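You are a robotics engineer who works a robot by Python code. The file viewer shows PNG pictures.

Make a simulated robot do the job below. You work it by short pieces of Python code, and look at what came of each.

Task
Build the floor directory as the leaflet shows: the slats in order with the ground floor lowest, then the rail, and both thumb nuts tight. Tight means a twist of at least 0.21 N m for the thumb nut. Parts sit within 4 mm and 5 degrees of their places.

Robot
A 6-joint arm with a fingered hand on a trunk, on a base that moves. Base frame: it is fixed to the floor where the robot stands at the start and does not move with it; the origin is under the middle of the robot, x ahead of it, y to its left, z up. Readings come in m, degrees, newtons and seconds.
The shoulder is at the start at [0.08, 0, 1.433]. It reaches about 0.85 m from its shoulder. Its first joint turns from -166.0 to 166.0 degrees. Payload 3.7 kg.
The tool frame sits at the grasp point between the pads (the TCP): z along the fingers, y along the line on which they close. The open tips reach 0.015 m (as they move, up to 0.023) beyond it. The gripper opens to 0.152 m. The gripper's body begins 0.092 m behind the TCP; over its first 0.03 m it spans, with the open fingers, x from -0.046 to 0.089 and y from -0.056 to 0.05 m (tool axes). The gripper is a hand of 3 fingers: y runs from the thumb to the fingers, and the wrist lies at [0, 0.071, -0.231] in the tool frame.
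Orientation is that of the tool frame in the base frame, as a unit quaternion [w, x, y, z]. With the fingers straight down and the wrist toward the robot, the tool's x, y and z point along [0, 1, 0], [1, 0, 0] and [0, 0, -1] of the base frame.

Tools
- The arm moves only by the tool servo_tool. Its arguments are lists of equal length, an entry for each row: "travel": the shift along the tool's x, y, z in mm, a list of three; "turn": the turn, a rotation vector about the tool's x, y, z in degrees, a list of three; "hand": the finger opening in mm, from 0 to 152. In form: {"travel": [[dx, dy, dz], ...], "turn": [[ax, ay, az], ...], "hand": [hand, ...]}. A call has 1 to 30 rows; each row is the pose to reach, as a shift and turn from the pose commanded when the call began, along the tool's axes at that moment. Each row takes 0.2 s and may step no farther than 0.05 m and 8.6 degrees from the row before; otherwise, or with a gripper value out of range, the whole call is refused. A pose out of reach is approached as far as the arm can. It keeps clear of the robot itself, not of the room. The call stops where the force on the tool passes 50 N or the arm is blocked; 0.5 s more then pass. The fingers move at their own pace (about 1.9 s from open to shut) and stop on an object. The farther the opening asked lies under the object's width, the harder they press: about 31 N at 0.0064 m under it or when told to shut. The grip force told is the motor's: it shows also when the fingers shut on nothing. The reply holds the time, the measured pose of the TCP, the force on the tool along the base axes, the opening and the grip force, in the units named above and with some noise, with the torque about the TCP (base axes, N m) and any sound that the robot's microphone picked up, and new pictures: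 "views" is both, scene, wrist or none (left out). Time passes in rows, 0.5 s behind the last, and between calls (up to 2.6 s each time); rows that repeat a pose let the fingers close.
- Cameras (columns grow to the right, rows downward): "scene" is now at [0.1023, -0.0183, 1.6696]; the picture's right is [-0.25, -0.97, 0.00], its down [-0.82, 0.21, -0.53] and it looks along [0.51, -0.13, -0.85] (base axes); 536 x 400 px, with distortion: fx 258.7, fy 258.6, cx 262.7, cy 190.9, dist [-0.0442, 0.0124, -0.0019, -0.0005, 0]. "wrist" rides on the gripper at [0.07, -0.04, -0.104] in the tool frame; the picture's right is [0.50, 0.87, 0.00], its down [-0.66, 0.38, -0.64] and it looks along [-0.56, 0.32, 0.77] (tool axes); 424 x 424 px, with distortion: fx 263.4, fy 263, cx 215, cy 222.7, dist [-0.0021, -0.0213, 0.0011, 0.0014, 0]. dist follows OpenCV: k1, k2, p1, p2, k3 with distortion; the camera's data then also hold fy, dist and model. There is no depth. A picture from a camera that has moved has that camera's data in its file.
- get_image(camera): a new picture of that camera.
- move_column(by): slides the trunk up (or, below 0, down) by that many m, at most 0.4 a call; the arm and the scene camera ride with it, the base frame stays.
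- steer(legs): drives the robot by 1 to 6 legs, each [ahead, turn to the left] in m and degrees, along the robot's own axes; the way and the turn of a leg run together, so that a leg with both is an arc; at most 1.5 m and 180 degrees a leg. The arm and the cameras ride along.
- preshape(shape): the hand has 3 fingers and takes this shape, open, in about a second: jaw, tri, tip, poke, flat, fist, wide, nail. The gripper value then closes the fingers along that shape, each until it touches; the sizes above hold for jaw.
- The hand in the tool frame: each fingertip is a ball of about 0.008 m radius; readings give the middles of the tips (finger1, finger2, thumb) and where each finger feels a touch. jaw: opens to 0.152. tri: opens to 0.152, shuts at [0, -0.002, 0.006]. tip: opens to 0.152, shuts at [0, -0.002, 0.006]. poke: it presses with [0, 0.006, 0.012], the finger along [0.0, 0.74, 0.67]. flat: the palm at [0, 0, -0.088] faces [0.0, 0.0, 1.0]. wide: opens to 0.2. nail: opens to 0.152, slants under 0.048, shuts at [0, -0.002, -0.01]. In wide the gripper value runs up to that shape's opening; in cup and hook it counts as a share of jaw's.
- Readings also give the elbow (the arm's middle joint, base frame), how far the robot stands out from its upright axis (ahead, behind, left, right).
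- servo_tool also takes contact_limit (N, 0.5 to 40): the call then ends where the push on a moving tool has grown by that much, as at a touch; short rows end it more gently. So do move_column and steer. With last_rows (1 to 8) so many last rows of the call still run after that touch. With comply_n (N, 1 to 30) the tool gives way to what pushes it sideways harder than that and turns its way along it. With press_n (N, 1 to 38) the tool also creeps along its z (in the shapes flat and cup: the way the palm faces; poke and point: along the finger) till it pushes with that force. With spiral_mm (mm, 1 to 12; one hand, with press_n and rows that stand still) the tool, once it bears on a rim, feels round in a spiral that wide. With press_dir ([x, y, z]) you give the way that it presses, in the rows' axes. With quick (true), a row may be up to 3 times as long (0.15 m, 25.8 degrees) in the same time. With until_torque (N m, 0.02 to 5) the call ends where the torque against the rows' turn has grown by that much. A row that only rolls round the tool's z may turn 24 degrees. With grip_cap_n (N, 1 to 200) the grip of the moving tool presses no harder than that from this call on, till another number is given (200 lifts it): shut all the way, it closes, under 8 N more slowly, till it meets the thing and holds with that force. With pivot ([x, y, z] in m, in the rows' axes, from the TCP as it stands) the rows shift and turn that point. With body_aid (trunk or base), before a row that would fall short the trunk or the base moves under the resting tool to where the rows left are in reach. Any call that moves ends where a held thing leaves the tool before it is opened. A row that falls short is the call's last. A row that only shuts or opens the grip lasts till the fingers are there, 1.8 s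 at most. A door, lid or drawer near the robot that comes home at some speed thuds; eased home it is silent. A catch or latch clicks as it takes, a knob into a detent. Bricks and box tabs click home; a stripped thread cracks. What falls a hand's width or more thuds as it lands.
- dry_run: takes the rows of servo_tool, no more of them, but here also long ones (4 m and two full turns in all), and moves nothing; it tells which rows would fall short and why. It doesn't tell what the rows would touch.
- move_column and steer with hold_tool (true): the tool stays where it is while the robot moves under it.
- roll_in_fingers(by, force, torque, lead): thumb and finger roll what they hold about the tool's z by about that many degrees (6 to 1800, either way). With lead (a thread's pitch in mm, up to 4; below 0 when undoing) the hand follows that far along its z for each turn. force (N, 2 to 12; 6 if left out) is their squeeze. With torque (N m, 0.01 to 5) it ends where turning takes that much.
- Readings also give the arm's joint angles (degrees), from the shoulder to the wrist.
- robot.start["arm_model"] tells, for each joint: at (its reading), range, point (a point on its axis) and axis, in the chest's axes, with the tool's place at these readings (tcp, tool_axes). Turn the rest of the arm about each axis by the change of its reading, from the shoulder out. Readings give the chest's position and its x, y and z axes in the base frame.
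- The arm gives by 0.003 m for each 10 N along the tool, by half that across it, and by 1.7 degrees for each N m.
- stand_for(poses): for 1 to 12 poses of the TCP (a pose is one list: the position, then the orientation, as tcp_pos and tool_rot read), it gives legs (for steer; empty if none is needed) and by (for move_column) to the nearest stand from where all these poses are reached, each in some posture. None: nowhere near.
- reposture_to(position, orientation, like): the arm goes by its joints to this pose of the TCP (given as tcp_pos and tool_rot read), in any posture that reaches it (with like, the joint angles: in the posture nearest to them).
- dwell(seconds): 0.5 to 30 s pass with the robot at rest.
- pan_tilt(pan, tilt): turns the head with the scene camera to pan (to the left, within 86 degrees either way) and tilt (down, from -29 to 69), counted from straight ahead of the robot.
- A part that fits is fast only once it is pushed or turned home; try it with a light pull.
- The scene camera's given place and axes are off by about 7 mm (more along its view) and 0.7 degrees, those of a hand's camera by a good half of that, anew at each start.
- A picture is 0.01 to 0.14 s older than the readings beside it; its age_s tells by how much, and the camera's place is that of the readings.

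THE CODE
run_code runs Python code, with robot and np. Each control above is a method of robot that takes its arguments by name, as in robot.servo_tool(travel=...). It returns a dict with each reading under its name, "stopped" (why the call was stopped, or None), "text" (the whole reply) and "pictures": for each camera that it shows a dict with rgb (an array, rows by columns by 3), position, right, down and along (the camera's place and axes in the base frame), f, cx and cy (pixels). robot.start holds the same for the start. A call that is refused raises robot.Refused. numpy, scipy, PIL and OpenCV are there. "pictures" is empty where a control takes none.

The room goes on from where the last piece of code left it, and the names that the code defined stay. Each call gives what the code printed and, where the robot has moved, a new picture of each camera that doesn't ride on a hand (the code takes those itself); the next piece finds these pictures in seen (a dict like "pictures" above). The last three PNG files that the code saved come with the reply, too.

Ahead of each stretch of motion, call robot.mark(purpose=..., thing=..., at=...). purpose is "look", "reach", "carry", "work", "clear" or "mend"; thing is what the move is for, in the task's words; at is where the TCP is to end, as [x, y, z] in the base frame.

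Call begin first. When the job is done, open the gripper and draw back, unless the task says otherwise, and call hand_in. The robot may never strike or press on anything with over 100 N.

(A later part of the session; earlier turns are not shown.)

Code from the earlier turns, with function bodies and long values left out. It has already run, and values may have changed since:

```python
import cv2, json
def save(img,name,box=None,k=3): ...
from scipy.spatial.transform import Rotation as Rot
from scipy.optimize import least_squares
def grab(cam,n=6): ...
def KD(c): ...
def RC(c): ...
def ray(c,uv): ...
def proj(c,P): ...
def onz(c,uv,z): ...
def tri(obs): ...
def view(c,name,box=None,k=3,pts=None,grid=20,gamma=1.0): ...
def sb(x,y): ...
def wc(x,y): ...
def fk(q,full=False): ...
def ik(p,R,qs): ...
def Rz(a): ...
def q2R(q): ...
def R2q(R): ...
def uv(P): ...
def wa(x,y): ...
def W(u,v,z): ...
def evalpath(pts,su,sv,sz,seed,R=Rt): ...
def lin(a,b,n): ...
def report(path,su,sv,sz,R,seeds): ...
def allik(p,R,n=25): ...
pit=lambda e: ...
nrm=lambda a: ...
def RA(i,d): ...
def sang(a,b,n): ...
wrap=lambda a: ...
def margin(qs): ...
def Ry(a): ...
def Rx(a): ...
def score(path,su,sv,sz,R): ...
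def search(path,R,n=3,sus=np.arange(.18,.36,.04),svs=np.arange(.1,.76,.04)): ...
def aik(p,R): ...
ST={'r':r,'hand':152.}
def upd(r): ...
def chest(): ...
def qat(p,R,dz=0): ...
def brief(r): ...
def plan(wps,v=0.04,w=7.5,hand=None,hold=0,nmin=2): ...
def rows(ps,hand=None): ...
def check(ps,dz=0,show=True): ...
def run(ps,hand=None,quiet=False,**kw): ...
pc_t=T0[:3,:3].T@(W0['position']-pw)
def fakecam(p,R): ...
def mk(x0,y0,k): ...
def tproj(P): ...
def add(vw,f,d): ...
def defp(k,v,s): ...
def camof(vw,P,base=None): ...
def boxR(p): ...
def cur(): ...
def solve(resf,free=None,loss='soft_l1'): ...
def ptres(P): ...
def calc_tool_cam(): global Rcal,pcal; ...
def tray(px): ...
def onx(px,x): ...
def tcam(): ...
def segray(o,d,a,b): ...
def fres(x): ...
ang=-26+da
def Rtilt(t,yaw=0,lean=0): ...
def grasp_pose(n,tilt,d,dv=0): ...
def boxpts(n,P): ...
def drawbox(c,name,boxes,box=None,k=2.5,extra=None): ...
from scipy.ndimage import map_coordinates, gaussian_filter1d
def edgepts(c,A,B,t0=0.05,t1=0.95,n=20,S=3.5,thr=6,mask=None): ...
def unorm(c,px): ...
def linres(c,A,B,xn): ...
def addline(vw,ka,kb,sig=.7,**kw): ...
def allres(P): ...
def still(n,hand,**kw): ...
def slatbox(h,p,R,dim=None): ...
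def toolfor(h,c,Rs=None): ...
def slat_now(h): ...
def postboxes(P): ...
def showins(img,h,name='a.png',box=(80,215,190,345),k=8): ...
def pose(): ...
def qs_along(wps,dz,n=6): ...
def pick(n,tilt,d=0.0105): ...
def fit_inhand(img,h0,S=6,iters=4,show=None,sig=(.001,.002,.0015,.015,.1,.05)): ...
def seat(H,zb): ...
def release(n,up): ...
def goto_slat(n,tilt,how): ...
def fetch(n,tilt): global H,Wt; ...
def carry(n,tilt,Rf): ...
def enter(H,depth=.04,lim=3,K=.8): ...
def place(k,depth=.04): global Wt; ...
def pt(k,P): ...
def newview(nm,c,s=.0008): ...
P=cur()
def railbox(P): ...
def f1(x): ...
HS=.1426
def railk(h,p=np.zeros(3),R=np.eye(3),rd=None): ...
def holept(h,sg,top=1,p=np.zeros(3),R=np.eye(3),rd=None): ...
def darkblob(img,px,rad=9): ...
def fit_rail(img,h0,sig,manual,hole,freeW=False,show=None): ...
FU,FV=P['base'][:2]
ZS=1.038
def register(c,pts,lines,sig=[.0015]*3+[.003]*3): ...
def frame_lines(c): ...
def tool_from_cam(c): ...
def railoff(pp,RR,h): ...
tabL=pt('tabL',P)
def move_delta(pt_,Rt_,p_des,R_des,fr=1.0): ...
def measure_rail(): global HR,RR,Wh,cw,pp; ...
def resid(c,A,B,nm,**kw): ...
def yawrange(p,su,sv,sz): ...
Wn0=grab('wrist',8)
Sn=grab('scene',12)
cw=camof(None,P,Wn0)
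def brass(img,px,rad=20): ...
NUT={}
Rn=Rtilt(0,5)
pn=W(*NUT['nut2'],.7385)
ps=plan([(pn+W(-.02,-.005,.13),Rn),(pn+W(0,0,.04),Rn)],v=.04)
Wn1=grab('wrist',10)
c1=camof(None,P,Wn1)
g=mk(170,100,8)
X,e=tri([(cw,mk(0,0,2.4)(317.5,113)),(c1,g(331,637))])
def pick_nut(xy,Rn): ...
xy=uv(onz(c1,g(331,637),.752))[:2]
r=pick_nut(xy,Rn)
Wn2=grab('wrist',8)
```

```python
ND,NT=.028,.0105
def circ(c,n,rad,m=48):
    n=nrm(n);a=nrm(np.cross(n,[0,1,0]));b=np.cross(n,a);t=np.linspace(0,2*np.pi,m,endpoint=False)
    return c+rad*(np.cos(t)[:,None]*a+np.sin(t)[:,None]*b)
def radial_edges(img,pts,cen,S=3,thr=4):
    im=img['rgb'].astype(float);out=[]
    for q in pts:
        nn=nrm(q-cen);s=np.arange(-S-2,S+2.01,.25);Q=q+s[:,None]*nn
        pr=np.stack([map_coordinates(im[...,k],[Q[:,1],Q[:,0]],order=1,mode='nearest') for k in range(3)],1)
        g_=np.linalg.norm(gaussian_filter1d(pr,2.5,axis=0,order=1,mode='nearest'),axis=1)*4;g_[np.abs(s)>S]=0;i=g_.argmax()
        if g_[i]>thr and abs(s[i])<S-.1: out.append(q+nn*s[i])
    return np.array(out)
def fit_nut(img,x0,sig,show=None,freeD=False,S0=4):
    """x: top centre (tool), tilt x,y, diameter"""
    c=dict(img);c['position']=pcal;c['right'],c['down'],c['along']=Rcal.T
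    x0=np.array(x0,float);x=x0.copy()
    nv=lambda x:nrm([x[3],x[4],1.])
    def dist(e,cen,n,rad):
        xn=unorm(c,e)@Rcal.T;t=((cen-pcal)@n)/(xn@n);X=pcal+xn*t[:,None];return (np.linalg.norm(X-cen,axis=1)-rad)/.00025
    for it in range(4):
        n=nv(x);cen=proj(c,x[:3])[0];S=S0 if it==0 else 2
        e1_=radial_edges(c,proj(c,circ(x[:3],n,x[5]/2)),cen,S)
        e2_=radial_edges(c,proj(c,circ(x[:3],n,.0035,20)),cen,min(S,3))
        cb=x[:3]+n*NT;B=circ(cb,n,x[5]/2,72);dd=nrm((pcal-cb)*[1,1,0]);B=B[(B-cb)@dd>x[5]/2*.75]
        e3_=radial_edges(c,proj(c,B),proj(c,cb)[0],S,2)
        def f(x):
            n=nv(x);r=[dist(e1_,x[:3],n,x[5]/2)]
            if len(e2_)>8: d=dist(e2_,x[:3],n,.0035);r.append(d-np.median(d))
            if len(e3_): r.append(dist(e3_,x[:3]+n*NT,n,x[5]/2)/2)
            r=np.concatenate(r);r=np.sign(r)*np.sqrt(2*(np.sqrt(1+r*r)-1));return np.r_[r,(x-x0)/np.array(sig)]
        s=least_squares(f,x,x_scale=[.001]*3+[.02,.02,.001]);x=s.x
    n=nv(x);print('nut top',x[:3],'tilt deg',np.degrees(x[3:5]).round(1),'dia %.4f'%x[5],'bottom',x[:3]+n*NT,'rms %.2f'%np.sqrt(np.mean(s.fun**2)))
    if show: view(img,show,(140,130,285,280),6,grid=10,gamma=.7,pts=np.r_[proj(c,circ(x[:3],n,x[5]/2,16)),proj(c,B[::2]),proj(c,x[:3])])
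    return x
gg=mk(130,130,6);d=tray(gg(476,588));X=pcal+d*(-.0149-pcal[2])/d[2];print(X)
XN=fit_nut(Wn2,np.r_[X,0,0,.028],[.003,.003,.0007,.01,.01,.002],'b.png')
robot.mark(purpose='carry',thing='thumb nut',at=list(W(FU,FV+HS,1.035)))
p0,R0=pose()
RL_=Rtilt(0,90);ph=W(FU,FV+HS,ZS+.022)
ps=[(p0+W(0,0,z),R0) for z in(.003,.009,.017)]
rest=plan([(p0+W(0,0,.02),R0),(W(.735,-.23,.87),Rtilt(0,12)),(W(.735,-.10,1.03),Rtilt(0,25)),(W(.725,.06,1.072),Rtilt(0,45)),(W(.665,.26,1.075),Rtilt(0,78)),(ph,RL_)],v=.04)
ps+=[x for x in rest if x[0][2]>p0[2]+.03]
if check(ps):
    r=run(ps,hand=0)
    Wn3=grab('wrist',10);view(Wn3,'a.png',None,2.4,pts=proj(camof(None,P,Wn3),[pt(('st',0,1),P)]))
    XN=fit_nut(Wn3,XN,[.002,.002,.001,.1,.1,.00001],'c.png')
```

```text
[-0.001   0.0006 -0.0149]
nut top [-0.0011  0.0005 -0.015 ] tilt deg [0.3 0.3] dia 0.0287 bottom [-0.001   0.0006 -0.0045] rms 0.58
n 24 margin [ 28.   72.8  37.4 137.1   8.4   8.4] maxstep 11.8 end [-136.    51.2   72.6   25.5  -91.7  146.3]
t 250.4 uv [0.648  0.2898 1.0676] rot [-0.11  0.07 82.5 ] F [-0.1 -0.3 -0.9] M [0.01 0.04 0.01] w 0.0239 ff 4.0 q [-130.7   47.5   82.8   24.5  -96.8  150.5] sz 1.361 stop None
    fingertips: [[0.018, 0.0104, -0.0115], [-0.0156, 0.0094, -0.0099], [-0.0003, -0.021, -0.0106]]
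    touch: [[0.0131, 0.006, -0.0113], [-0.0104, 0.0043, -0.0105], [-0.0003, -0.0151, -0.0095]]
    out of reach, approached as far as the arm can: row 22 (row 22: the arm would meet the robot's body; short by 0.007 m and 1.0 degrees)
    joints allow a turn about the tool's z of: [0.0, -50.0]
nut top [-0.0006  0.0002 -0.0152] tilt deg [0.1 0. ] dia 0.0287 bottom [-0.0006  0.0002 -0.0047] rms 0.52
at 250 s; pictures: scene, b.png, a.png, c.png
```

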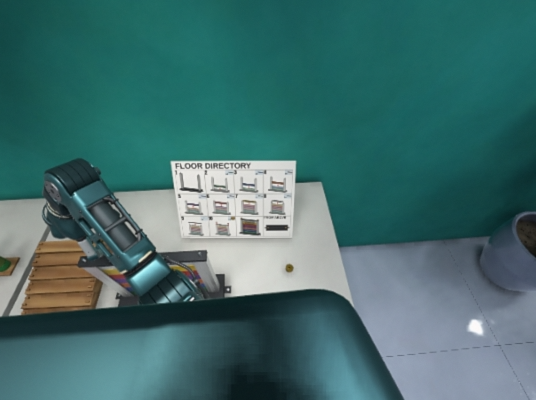

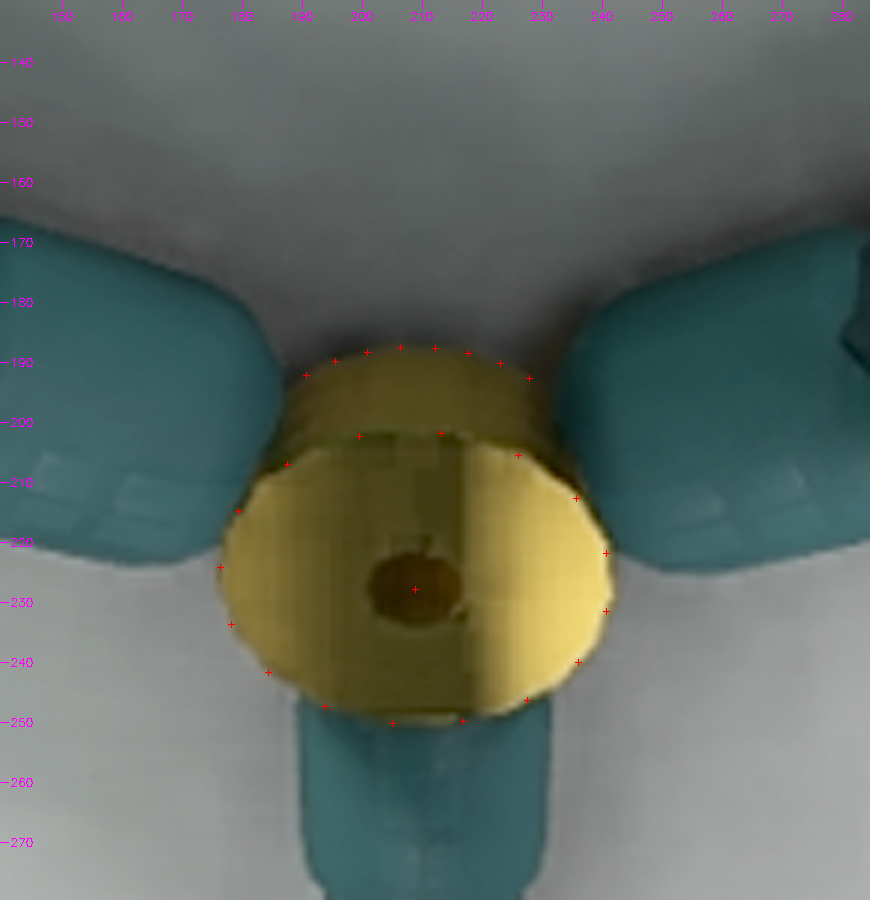

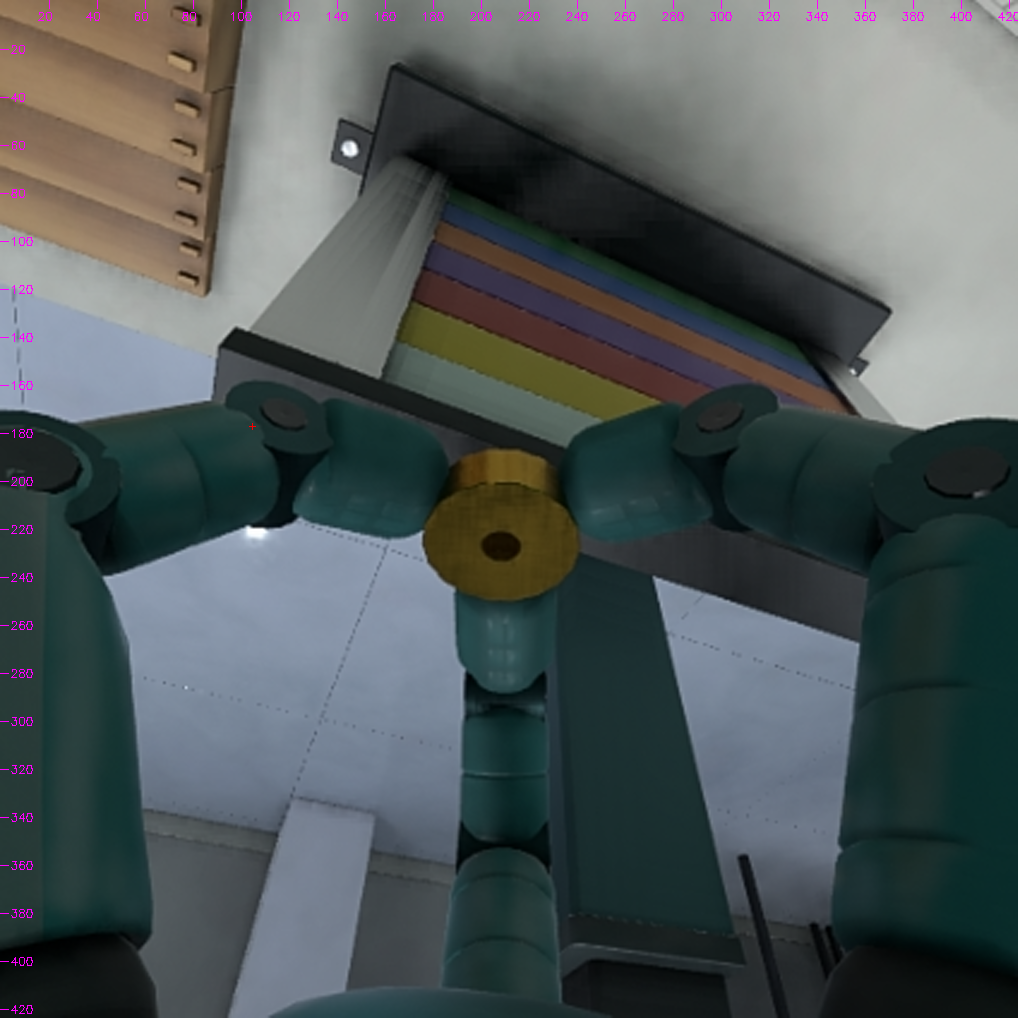

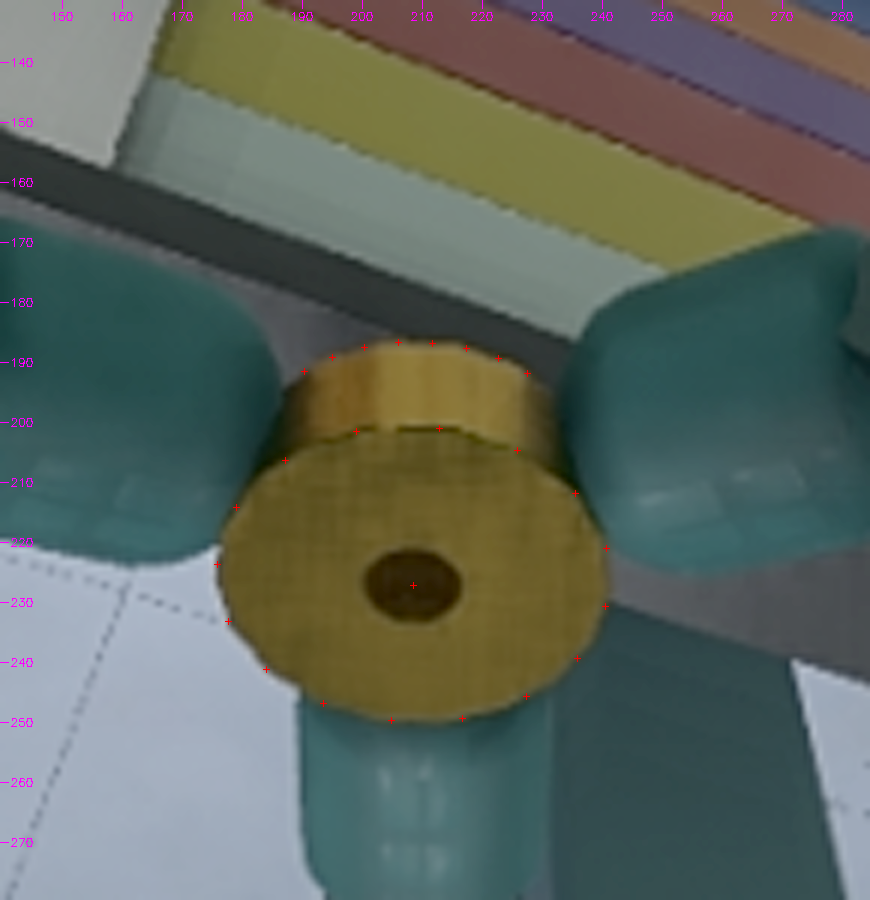

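```python
robot.mark(purpose='mend',thing='stand for the thumb nut',at=list(pose()[0]))
r=upd(robot.steer(legs=[[0,30]],hold_tool=True));brief(r);print(uv(chest()[0]),r['robot x, y, heading'][2]-ang)
robot.mark(purpose='carry',thing='thumb nut',at=list(W(FU,FV+HS,1.035)))
ph=W(FU,FV+HS,ZS+.018)
ps=plan([(ph+W(.004,-.01,.004),RL_),(ph,RL_)],v=.02,w=3)
print(robot.dry_run(**rows(ps+[(ph+W(0,0,-.035),RL_)]))['text'])
if check(ps):
    r=run(ps,hand=0)
    Wn4=grab('wrist',12);c4=camof(None,P,Wn4)
    view(Wn4,'a.png',(150,110,280,260),7,grid=10,gamma=.7,pts=proj(c4,[W(FU,FV+HS,ZS),W(FU,FV+HS,1.027)]))
    drawbox(c4,'b.png',postboxes(P)[:1]+[boxpts('base',P)],k=2.4,extra=[tabL])
    XN=fit_nut(Wn4,XN,[.002,.002,.001,.1,.1,.00001])
```

```text
t 255.8 uv [0.6508 0.288  1.0678] rot [-0.01  0.45 82.14] F [ 0.  -0.1 -0.4] M [-0.03 -0.    0.03] w 0.0238 ff 4.0 q [-102.9   42.5   93.9   23.6 -102.1  154.7] sz 1.3602 stop None
    fingertips: [[0.018, 0.0104, -0.0115], [-0.0156, 0.0094, -0.0099], [-0.0003, -0.021, -0.0106]]
    touch: [[0.0133, 0.0065, -0.0092], [-0.0099, 0.0039, -0.0095], [-0.0005, -0.0154, -0.0095]]
[ 0.2711 -0.0366  1.3602] -58.23185925953127
every row is in reach
fingertips at the last pose, as now bent (base frame): [[0.723, 0.036, 1.032], [0.693, 0.05, 1.031], [0.719, 0.071, 1.031]]
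n 5 margin [ 55.   78.7  53.7 139.3  13.1  17.6] maxstep 2.6 end [-109.    45.3   84.9   24.2  -96.5  150.8]
t 257.3 uv [0.6227 0.3453 1.0569] rot [-0.21  0.14 90.17] F [-0.8 -0.2 -0.2] M [-0.02 -0.02  0.01] w 0.0239 ff 3.4 q [-109.    45.6   84.2   24.2  -96.5  150.6] sz 1.3602 stop None
    fingertips: [[0.018, 0.01, -0.0099], [-0.0156, 0.0094, -0.0099], [-0.0003, -0.021, -0.0106]]
    touch: [[0.0131, 0.0052, -0.0104], [-0.0108, 0.0042, -0.0096], [0.0001, -0.0153, -0.0102]]
    joints allow a turn about the tool's z of: [20.0, -50.0]
nut top [-0.0007  0.0001 -0.0148] tilt deg [-0.3  0.6] dia 0.0287 bottom [-0.0008  0.0003 -0.0043] rms 0.50
at 257 s; pictures: scene, a.png, b.png
```

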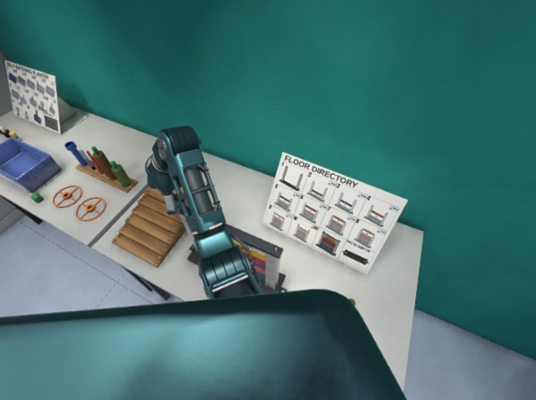

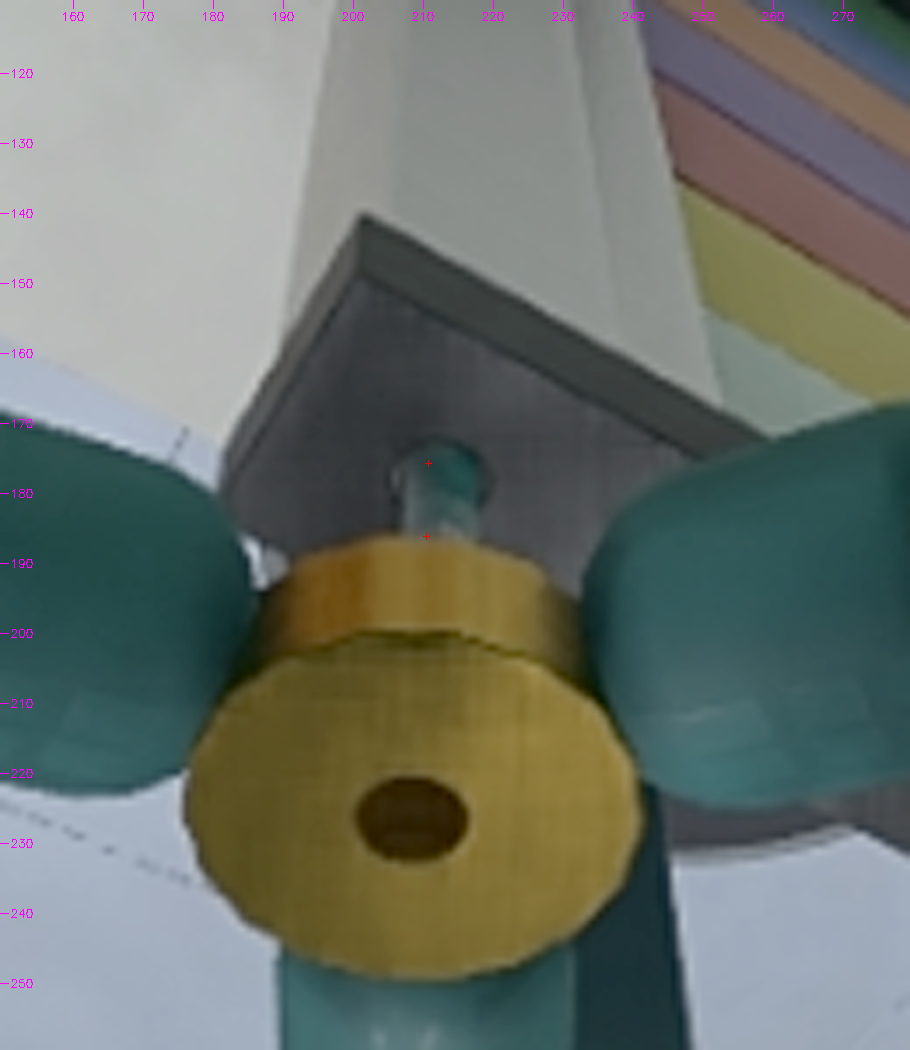

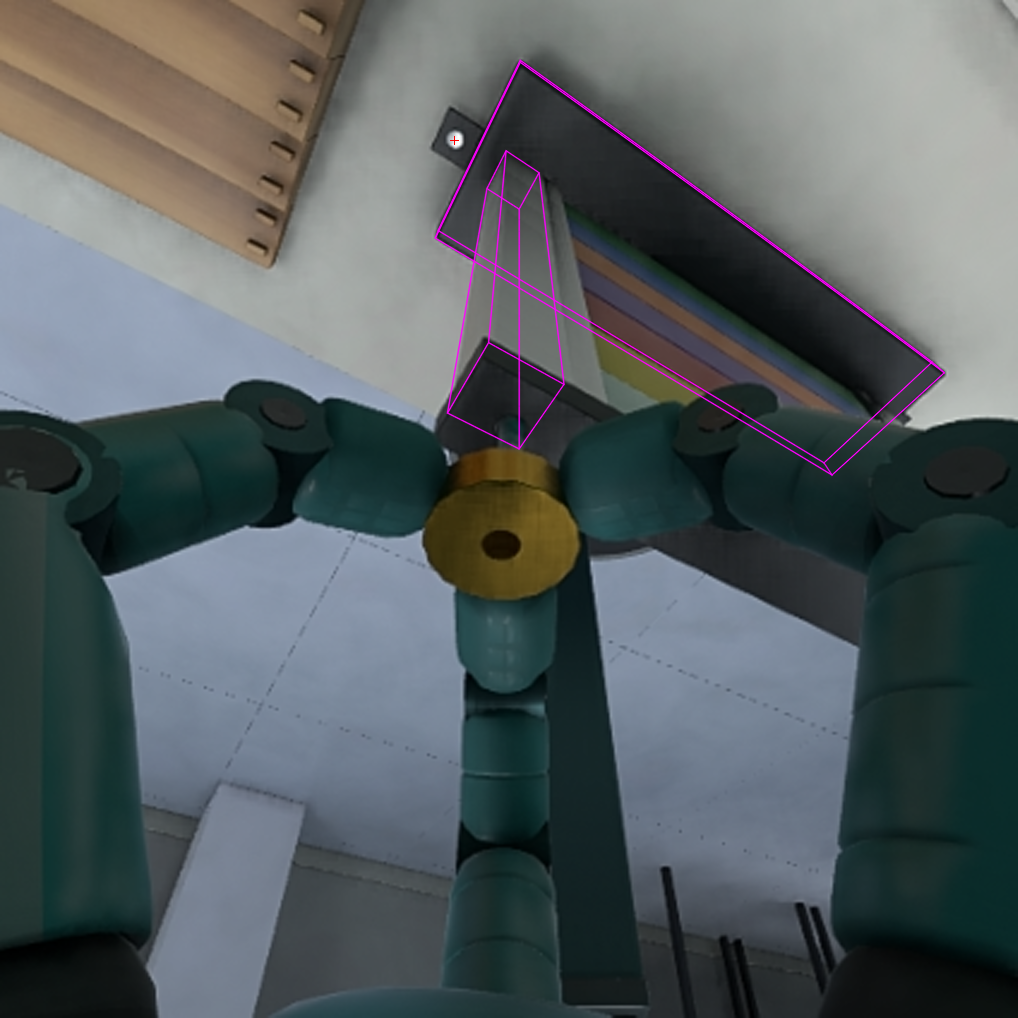

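```python
ND,NT=.028,.010
XN=fit_nut(Wn4,[.0009,-.0007,-.017,0,0,.028],[.003,.003,.003,.1,.1,.00001],'c.png')
g=mk(150,110,7)
def reg_post(c,sg=1):
    L=[]
    for A,B,s_,kw in [(pt(('co',1,sg),P),pt(('cob',1,sg),P),1.,dict(t0=.06,t1=.8,n=8)),(pt(('co',-1,sg),P),pt(('cob',-1,sg),P),1.,dict(t0=.06,t1=.8,n=8)),(pt(('ci',1,sg),P),pt(('cib',1,sg),P),1.5,dict(t0=.06,t1=.5,n=8))]:
        e=edgepts(c,A,B,S=2.5,thr=1.5,**kw)
        if len(e): L.append((A,B,unorm(c,e),s_));print(len(e),linres(c,A,B,unorm(c,e)).round(1))
    return L
L=reg_post(c4)
for z in(1.025,1.027,1.029):
    a,b=uv(onz(c4,g(363,270),z)),uv(onz(c4,g(220,500),z))
    print(z,'stud',(uv(onz(c4,g(441,478),z))[:2]-[FU,FV+HS])*1e3,'corners',(a[:2]-[FU,FV+HS])*1e3,(b[:2]-[FU,FV+HS])*1e3,'W',np.linalg.norm(a-b))
pp,RR=tool_from_cam(c4);nb=pp+RR@(XN[:3]+nrm([XN[3],XN[4],1])*NT);print('nut bottom',(uv(nb)-[FU,FV+HS,ZS])*1e3)
view(Wn4,'a.png',(175,135,250,200),13,grid=10,gamma=.6)
```

```text
nut top [ 0.001  -0.0008 -0.017 ] tilt deg [-0.3  0.8] dia 0.0280 bottom [ 0.0009 -0.0006 -0.007 ] rms 0.46
7 [ 0.7  2.3  2.3 -0.9  1.8 -1.1 -0.3]
7 [1.1 0.8 0.6 0.5 0.3 0.2 0.1]
5 [2.4 2.3 2.2 2.1 2. ]
1.025 stud [-1.685  -2.2074] corners [11.2301 12.256 ] [-13.0002  12.8292] W 0.024237050253238395
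1.027 stud [-0.6524 -1.6302] corners [12.071  12.6185] [-11.7996  13.1832] W 0.023877273640561882
1.029 stud [ 0.3801 -1.053 ] corners [12.9118 12.9811] [-10.5991  13.5372] W 0.02351749702788548
nut bottom [ 1.9271  1.3483 26.2723]
at 257 s; pictures: c.png, a.png
```

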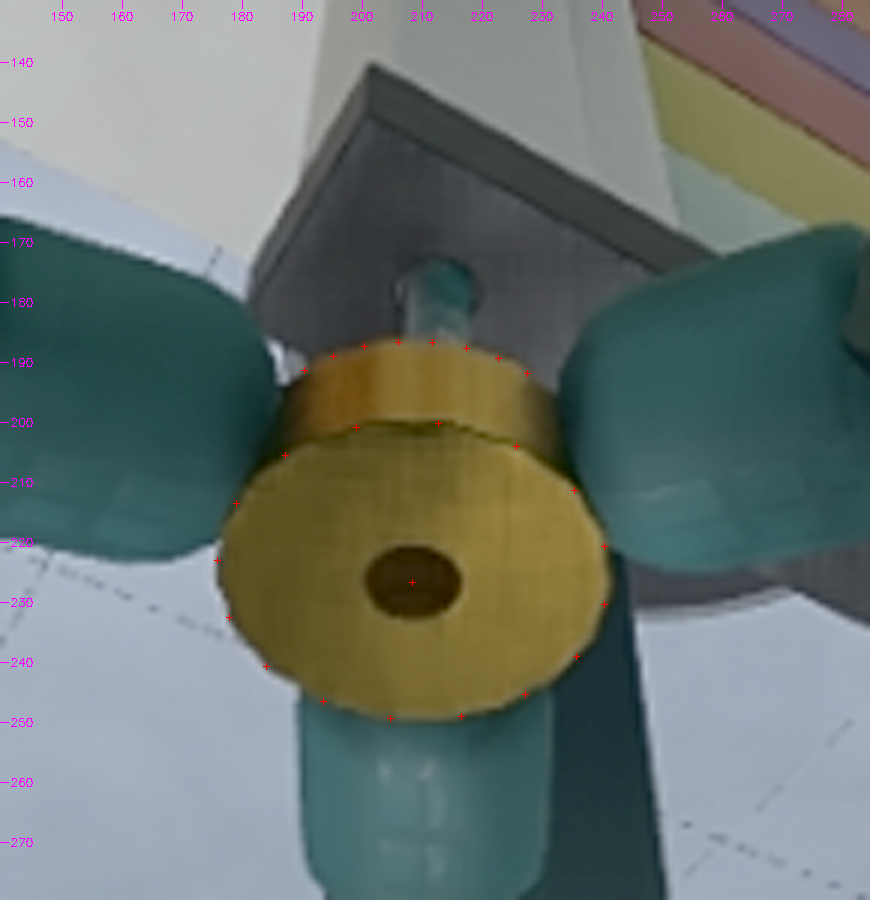

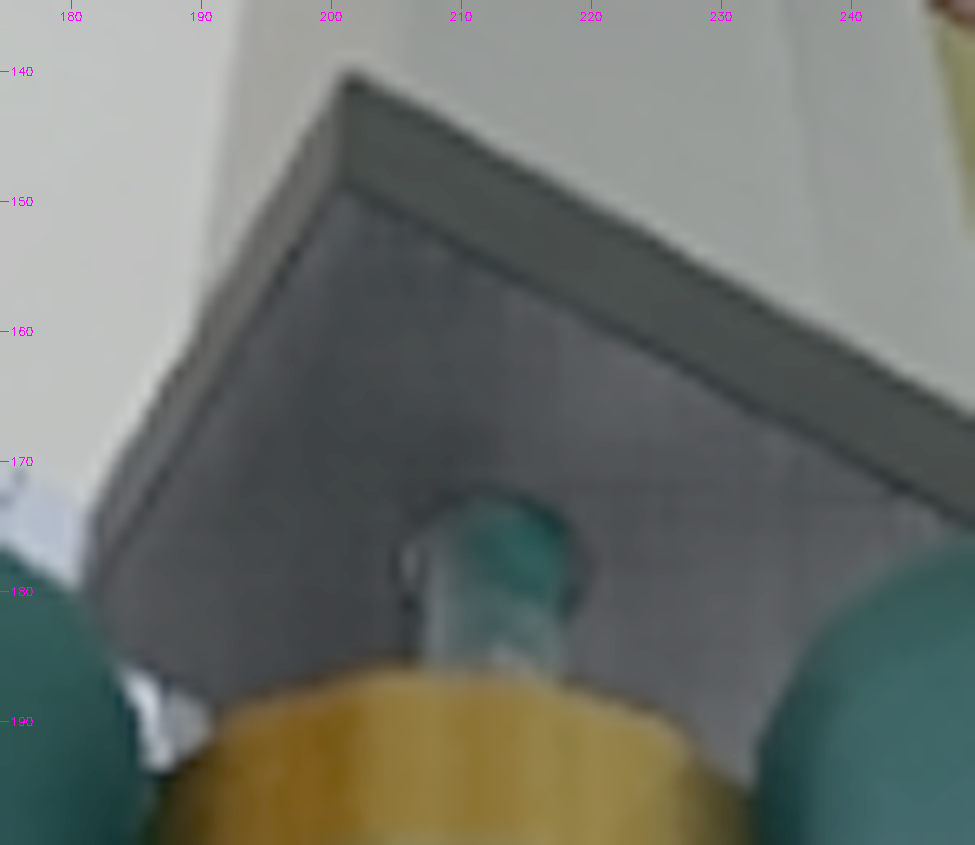

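```python
import inspect
im=grab('wrist',8)
p,R=pose();print(uv(p),Rot.from_matrix(R@Rtilt(0,90).T).as_rotvec(degrees=True))
c=camof(None,P,im)
pts=proj(c,np.array([W(FU,FV+HS,z) for z in (1.027,1.038)]))
print(pts)
view(im,'a.png',(110,90,320,300),4,pts=pts,gamma=.7)
view(im,'b.png',None,2,gamma=.8)
print(ST['r']['text'])
```

```text
[0.6244 0.3454 1.0573] [-0.1252  0.0441 -0.0063]
[[210.6849 175.7496]
 [210.3847 186.0783]]
clock: 257.3
tcp_pos: [0.7101, 0.0526, 1.0569]
tool_rot: [0.002, 0.977, -0.213, 0.0]
ft_force: [-0.8, 0.2, -0.2]
moment: [-0.03, -0.01, 0.01]
gripper_width: 0.0239
finger_force: 3.4
shape: nail
fingertips: [[0.018, 0.01, -0.0099], [-0.0156, 0.0094, -0.0099], [-0.0003, -0.021, -0.0106]]
touch: [[0.0131, 0.0052, -0.0104], [-0.0108, 0.0042, -0.0096], [0.0001, -0.0153, -0.0102]]
joint angles: [-109.0, 45.6, 0.0, 84.2, 24.2, -96.5, 150.6]
elbow: [0.4791, -0.1067, 1.1475]
joints allow a turn about the tool's z of: [20.0, -50.0]
trunk travel left (down, up): [-0.721, 0.119]
robot x, y, heading: [0.2312, -0.146, -83.0]
stands out: [0.268, 0.268, 0.612, 0.304]
chest position: [0.2307, -0.1466, 1.3602]
chest axes: [[0.1198, -0.9928, 0.0002], [0.9928, 0.1198, -0.0002], [0.0002, 0.0002, 1.0]]
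head pan, tilt: [83.9, 51.9]
at 257 s; pictures: a.png, b.png
```

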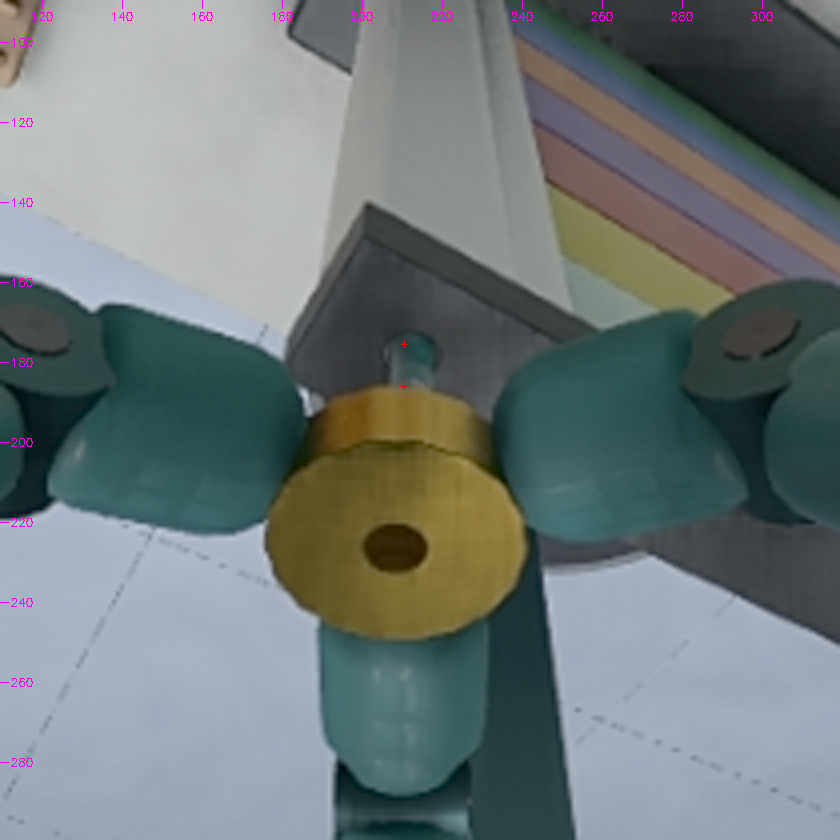

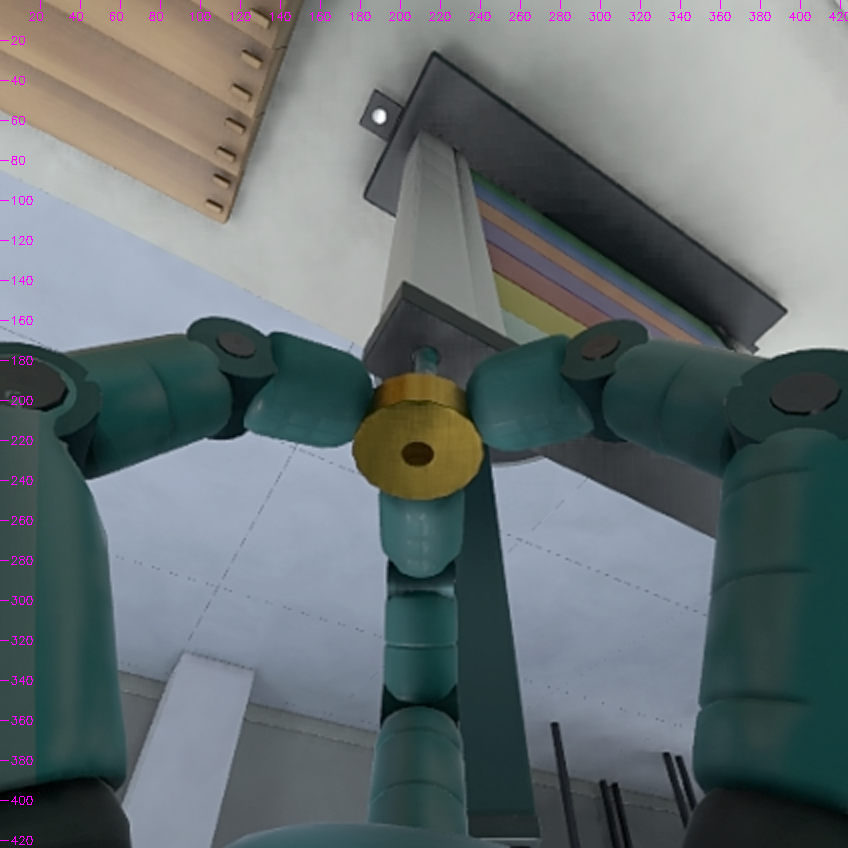

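```python
im0=im;pA,RA=pose()
robot.mark(purpose='carry',thing='thumb nut onto the left stud',at=W(.6216,.3423,1.030).round(4).tolist())
tg=pA+W(-.0028,-.0031,-.022)
ps=[(pA+W(-.0014,-.0016,-.004),RL_),(pA+W(-.0025,-.0028,-.011),RL_),(pA+W(-.0028,-.0031,-.018),RL_),(tg,RL_)]
r=run(ps)
im1=grab('wrist',8);p,R=pose();print(uv(p),uv(p-pA))
view(im1,'a.png',(110,90,320,300),4,gamma=.7)
```

```text
t 258.6 uv [0.621  0.3425 1.0356] rot [-0.21  0.14 90.17] F [-0.3  0.1 -0.3] M [-0.    0.01  0.  ] w 0.0239 ff 3.3 q [-109.1   42.9   84.4   24.1  -94.1  149.6] sz 1.3602 stop None
    fingertips: [[0.018, 0.01, -0.0099], [-0.0156, 0.0094, -0.0099], [-0.0003, -0.021, -0.0106]]
    touch: [[0.0126, 0.0061, -0.0102], [-0.0093, 0.0044, -0.0098], [0.0003, -0.0157, -0.0095]]
    joints allow a turn about the tool's z of: [20.0, -60.0]
[0.6219 0.3418 1.0354] [-0.0025 -0.0036 -0.0219]
at 259 s; pictures: scene, a.png
```

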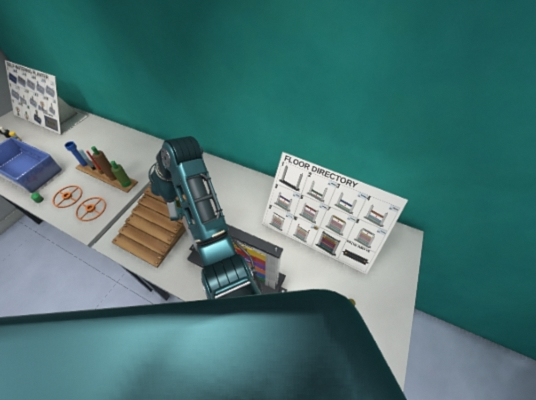

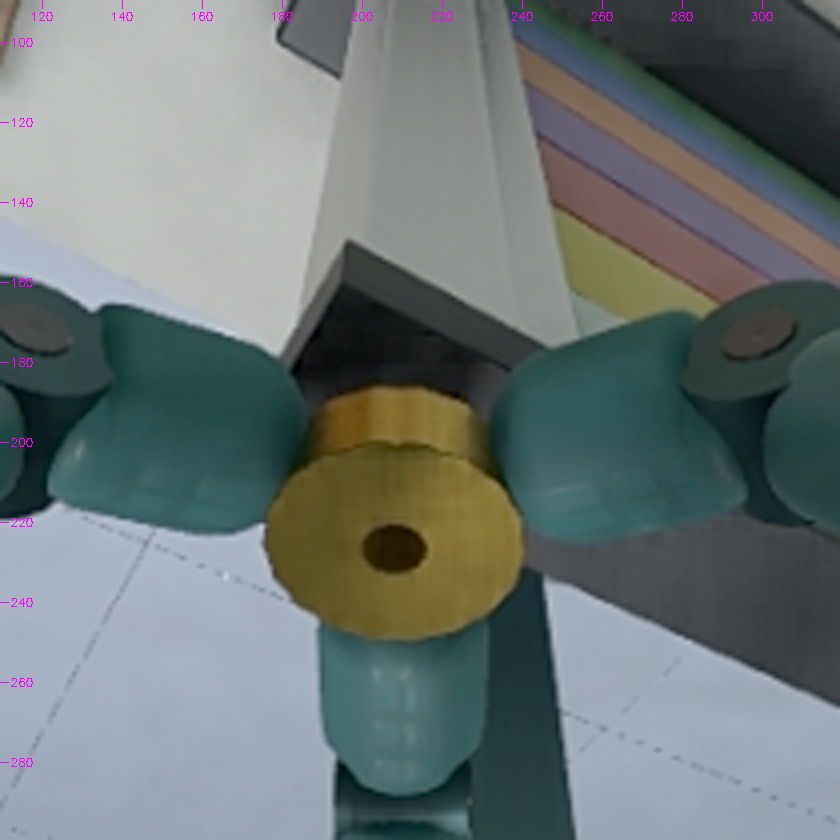

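```python
view(im0,'a.png',(175,130,245,200),12,gamma=.6,grid=5)
view(im1,'b.png',(170,135,240,205),12,gamma=.6,grid=5)
```

```text
at 259 s; pictures: a.png, b.png
```

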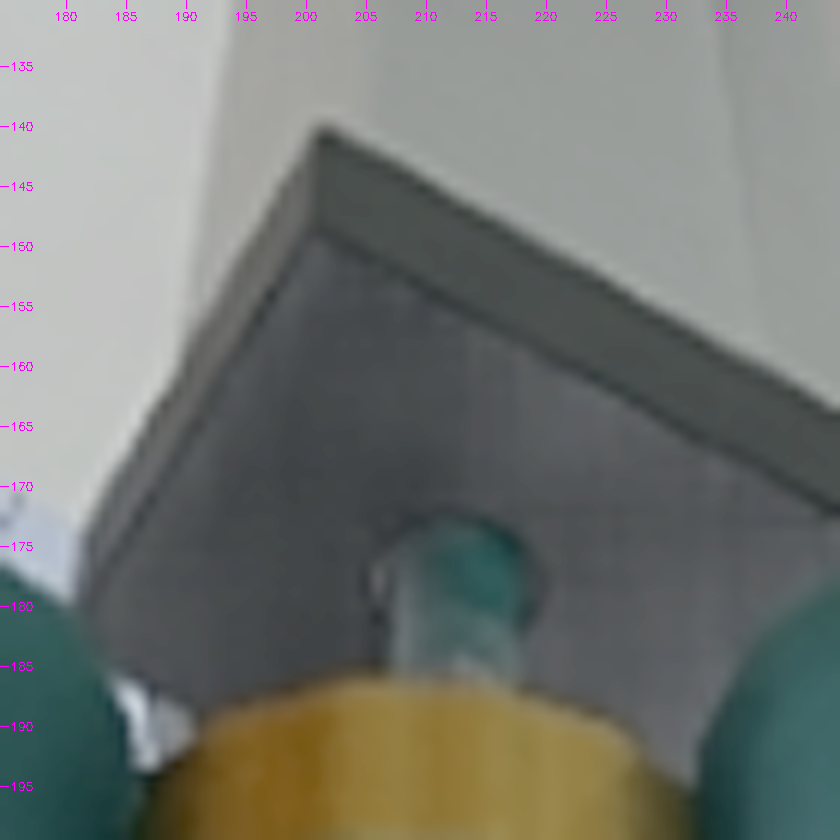

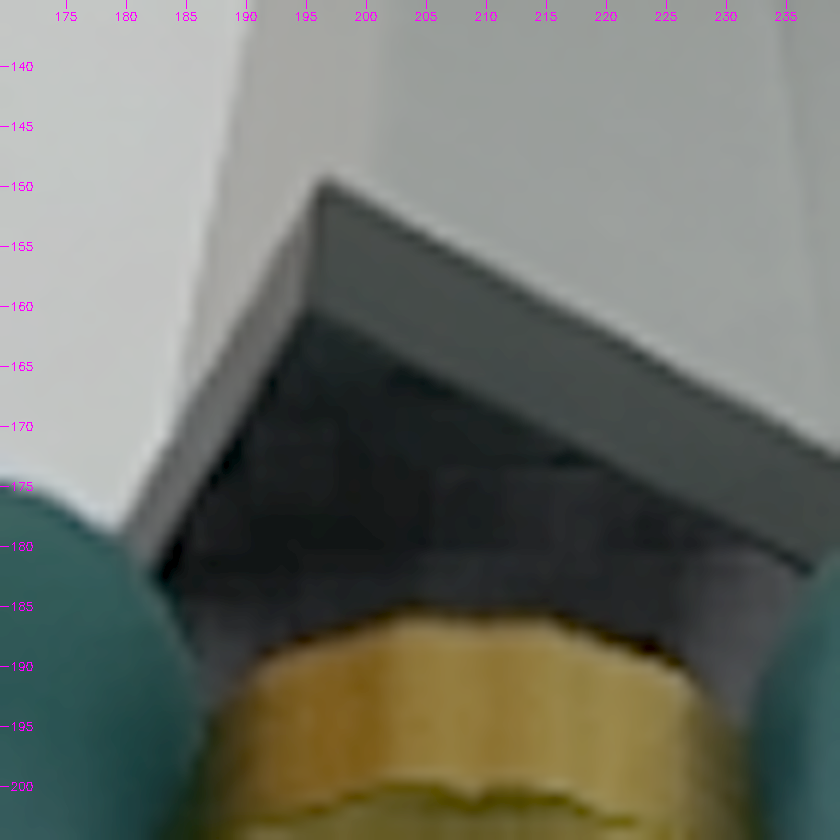

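```python
c0=camof(None,P,im0);c1=camof(None,P,im1)
S=W(FU,FV+HS,0)
XN=fit_nut(im1,[.001,-.0008,-.017,0,0,.028],[.003,.003,.003,.1,.1,1e-5])
p1,R1=tool_from_cam(im1)
nb=p1+R1@(XN[:3]+nrm([XN[3],XN[4],1.])*NT);print('nut bottom',uv(nb-S)*1000)
for z in (1.023,1.025,1.027,1.029):
    k0=onz(c0,(201.0,148.3),z);k1=onz(c1,(195.6,159.8),z);h=onz(c0,(212.6,178.0),z)
    print(z,'corner0',(uv(k0-S)*1000)[:2].round(1),'corner1',(uv(k1-S)*1000)[:2].round(1),'stud',(uv(h-S)*1000)[:2].round(1),'nut-stud',(uv(nb-(h+k1-k0))*1000).round(1))
```

```text
nut top [ 0.0008 -0.0008 -0.0169] tilt deg [0.1 1.3] dia 0.0280 bottom [ 0.0008 -0.0006 -0.0069] rms 0.50
nut bottom [   2.8144    2.5517 1043.4014]
1.023 corner0 [10.2 12.1] corner1 [10.5 11.9] stud [-2.8 -2.8] nut-stud [ 5.3  5.6 20.4]
1.025 corner0 [11.  12.4] corner1 [11.4 12.2] stud [-1.8 -2.3] nut-stud [ 4.2  5.  18.4]
1.027 corner0 [11.9 12.8] corner1 [12.4 12.6] stud [-0.7 -1.7] nut-stud [ 3.   4.4 16.4]
1.029 corner0 [12.7 13.1] corner1 [13.4 13. ] stud [ 0.3 -1.1] nut-stud [ 1.9  3.8 14.4]
at 259 s; pictures: none, as the robot has not moved
```

```python
xb=XN[:3]+nrm([XN[3],XN[4],1.])*NT
def nutw(c,xb): return np.array(c['position'])+RC(c)@(Rcal.T@(xb-pcal))
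for c in (c0,c1):
    nb=nutw(c,xb);print(uv(nb-S)*1000, proj(c,nb), proj(c,nutw(c,XN[:3])))
print(uv(p1),uv(p))
print(pcal,pc_t)
```

```text
[   1.8038    1.3256 1064.2311] [[208.9467 212.6719]] [[207.9889 226.7595]]
[  -0.7243   -2.2412 1042.301 ] [[208.9467 212.6719]] [[207.9889 226.7595]]
[0.6254 0.3466 1.0365] [0.6219 0.3418 1.0354]
[ 0.0669 -0.0358 -0.1025] [ 0.0702 -0.0403 -0.1039]
at 259 s; pictures: none, as the robot has not moved
```

```python
pB,RB=pose()
ps=[(pB+W(0,0,-z),RL_) for z in (.002,.0035,.005,.0065,.008,.0095,.011)]
r=run(ps,contact_limit=2.5)
im2=grab('wrist',8);p,R=pose();print(uv(p),uv(p-pB))
XN2=fit_nut(im2,XN,[.003,.003,.003,.1,.1,1e-5])
c2=camof(None,P,im2);print(uv(nutw(c2,XN2[:3]+nrm([XN2[3],XN2[4],1.])*NT)-S)*1000)
view(im2,'a.png',(110,90,320,300),4,gamma=.7)
```

```text
t 260.5 uv [0.6205 0.3416 1.027 ] rot [ 0.12 -0.53 90.17] F [-0.6 -0.6  0.5] M [-0.02  0.01  0.01] w 0.0239 ff 5.2 q [-108.9   41.8   84.8   24.3  -92.8  149. ] sz 1.3602 stop stopped in row 7: the force on the tool changed by as much as was asked; the commanded pose now lies on the row's line, as far along as the tool got
    fingertips: [[0.0172, 0.0098, -0.0111], [-0.0149, 0.0066, -0.0098], [0.0004, -0.0209, -0.01]]
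    touch: [[0.0127, 0.0062, -0.0105], [-0.0102, 0.0043, -0.0107], [-0.0005, -0.0156, -0.011]]
    joints allow a turn about the tool's z of: [20.0, -60.0]
    stopped in row 7: the force on the tool changed by as much as was asked; the commanded pose now lies on the row's line, as far along as the tool got
[0.6215 0.3412 1.0273] [-0.0004 -0.0007 -0.0081]
nut top [ 0.0007 -0.0009 -0.0175] tilt deg [-0.2  0.7] dia 0.0280 bottom [ 0.0006 -0.0008 -0.0075] rms 0.51
[  -1.3657   -2.8293 1034.8271]
at 261 s; pictures: scene, a.png
```

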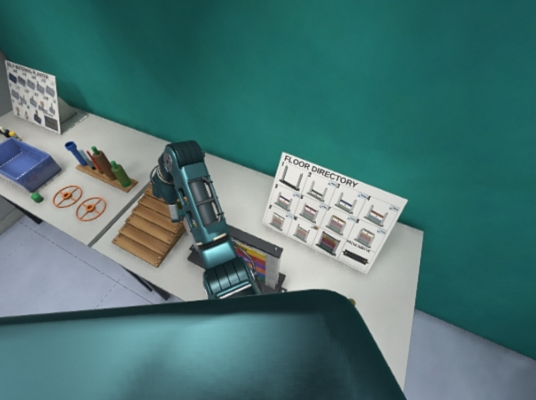

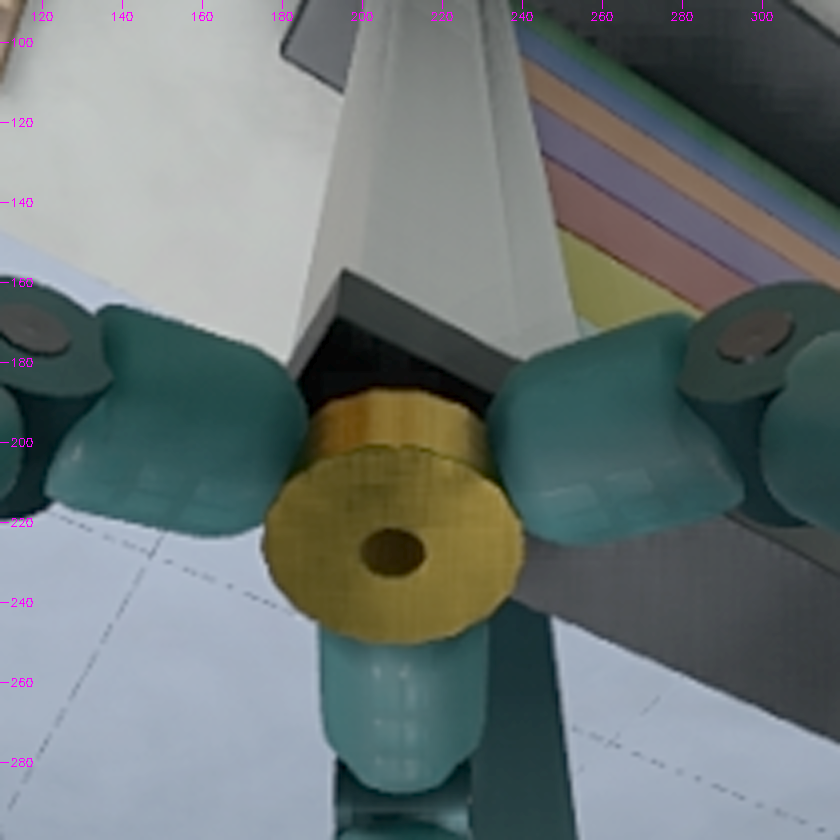

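```python
robot.mark(purpose='work',thing='start the thumb nut on the left stud',at=W(.6215,.3412,1.027).round(4).tolist())
pC,RC_=pose()
d=W(.0016,.0012,-.0005)
r=run([(pC+d,RL_)]*4)
im3=grab('wrist',8);p,R=pose();print(uv(p),uv(p-pC))
XN3=fit_nut(im3,XN2,[.003,.003,.003,.1,.1,1e-5])
c3=camof(None,P,im3);print(uv(nutw(c3,XN3[:3]+nrm([XN3[3],XN3[4],1.])*NT)-S)*1000)
view(im3,'a.png',(110,90,320,300),4,gamma=.7)
```

```text
t 261.8 uv [0.6208 0.3417 1.0269] rot [-0.21  0.14 90.17] F [-3.8 -2.3  0.2] M [ 0.05 -0.02  0.  ] w 0.0237 ff 4.6 q [-109.    42.4   83.6   24.1  -92.9  149. ] sz 1.361 stop None
    mean force: [-3.22, 0.53, 0.64]
    fingertips: [[0.0172, 0.0098, -0.0111], [-0.0154, 0.0087, -0.0099], [0.0002, -0.0212, -0.0099]]
    touch: [[0.0137, 0.0064, -0.0109], [-0.0106, 0.004, -0.0105], [0.0, -0.015, -0.0093]]
    joints allow a turn about the tool's z of: [20.0, -60.0]
[0.6218 0.3416 1.0277] [0.0003 0.0005 0.0004]
nut top [ 0.0003 -0.0006 -0.0176] tilt deg [0.1 0.2] dia 0.0280 bottom [ 0.0003 -0.0006 -0.0076] rms 0.45
[  -1.3788   -2.5102 1035.3322]
at 262 s; pictures: scene, a.png
```

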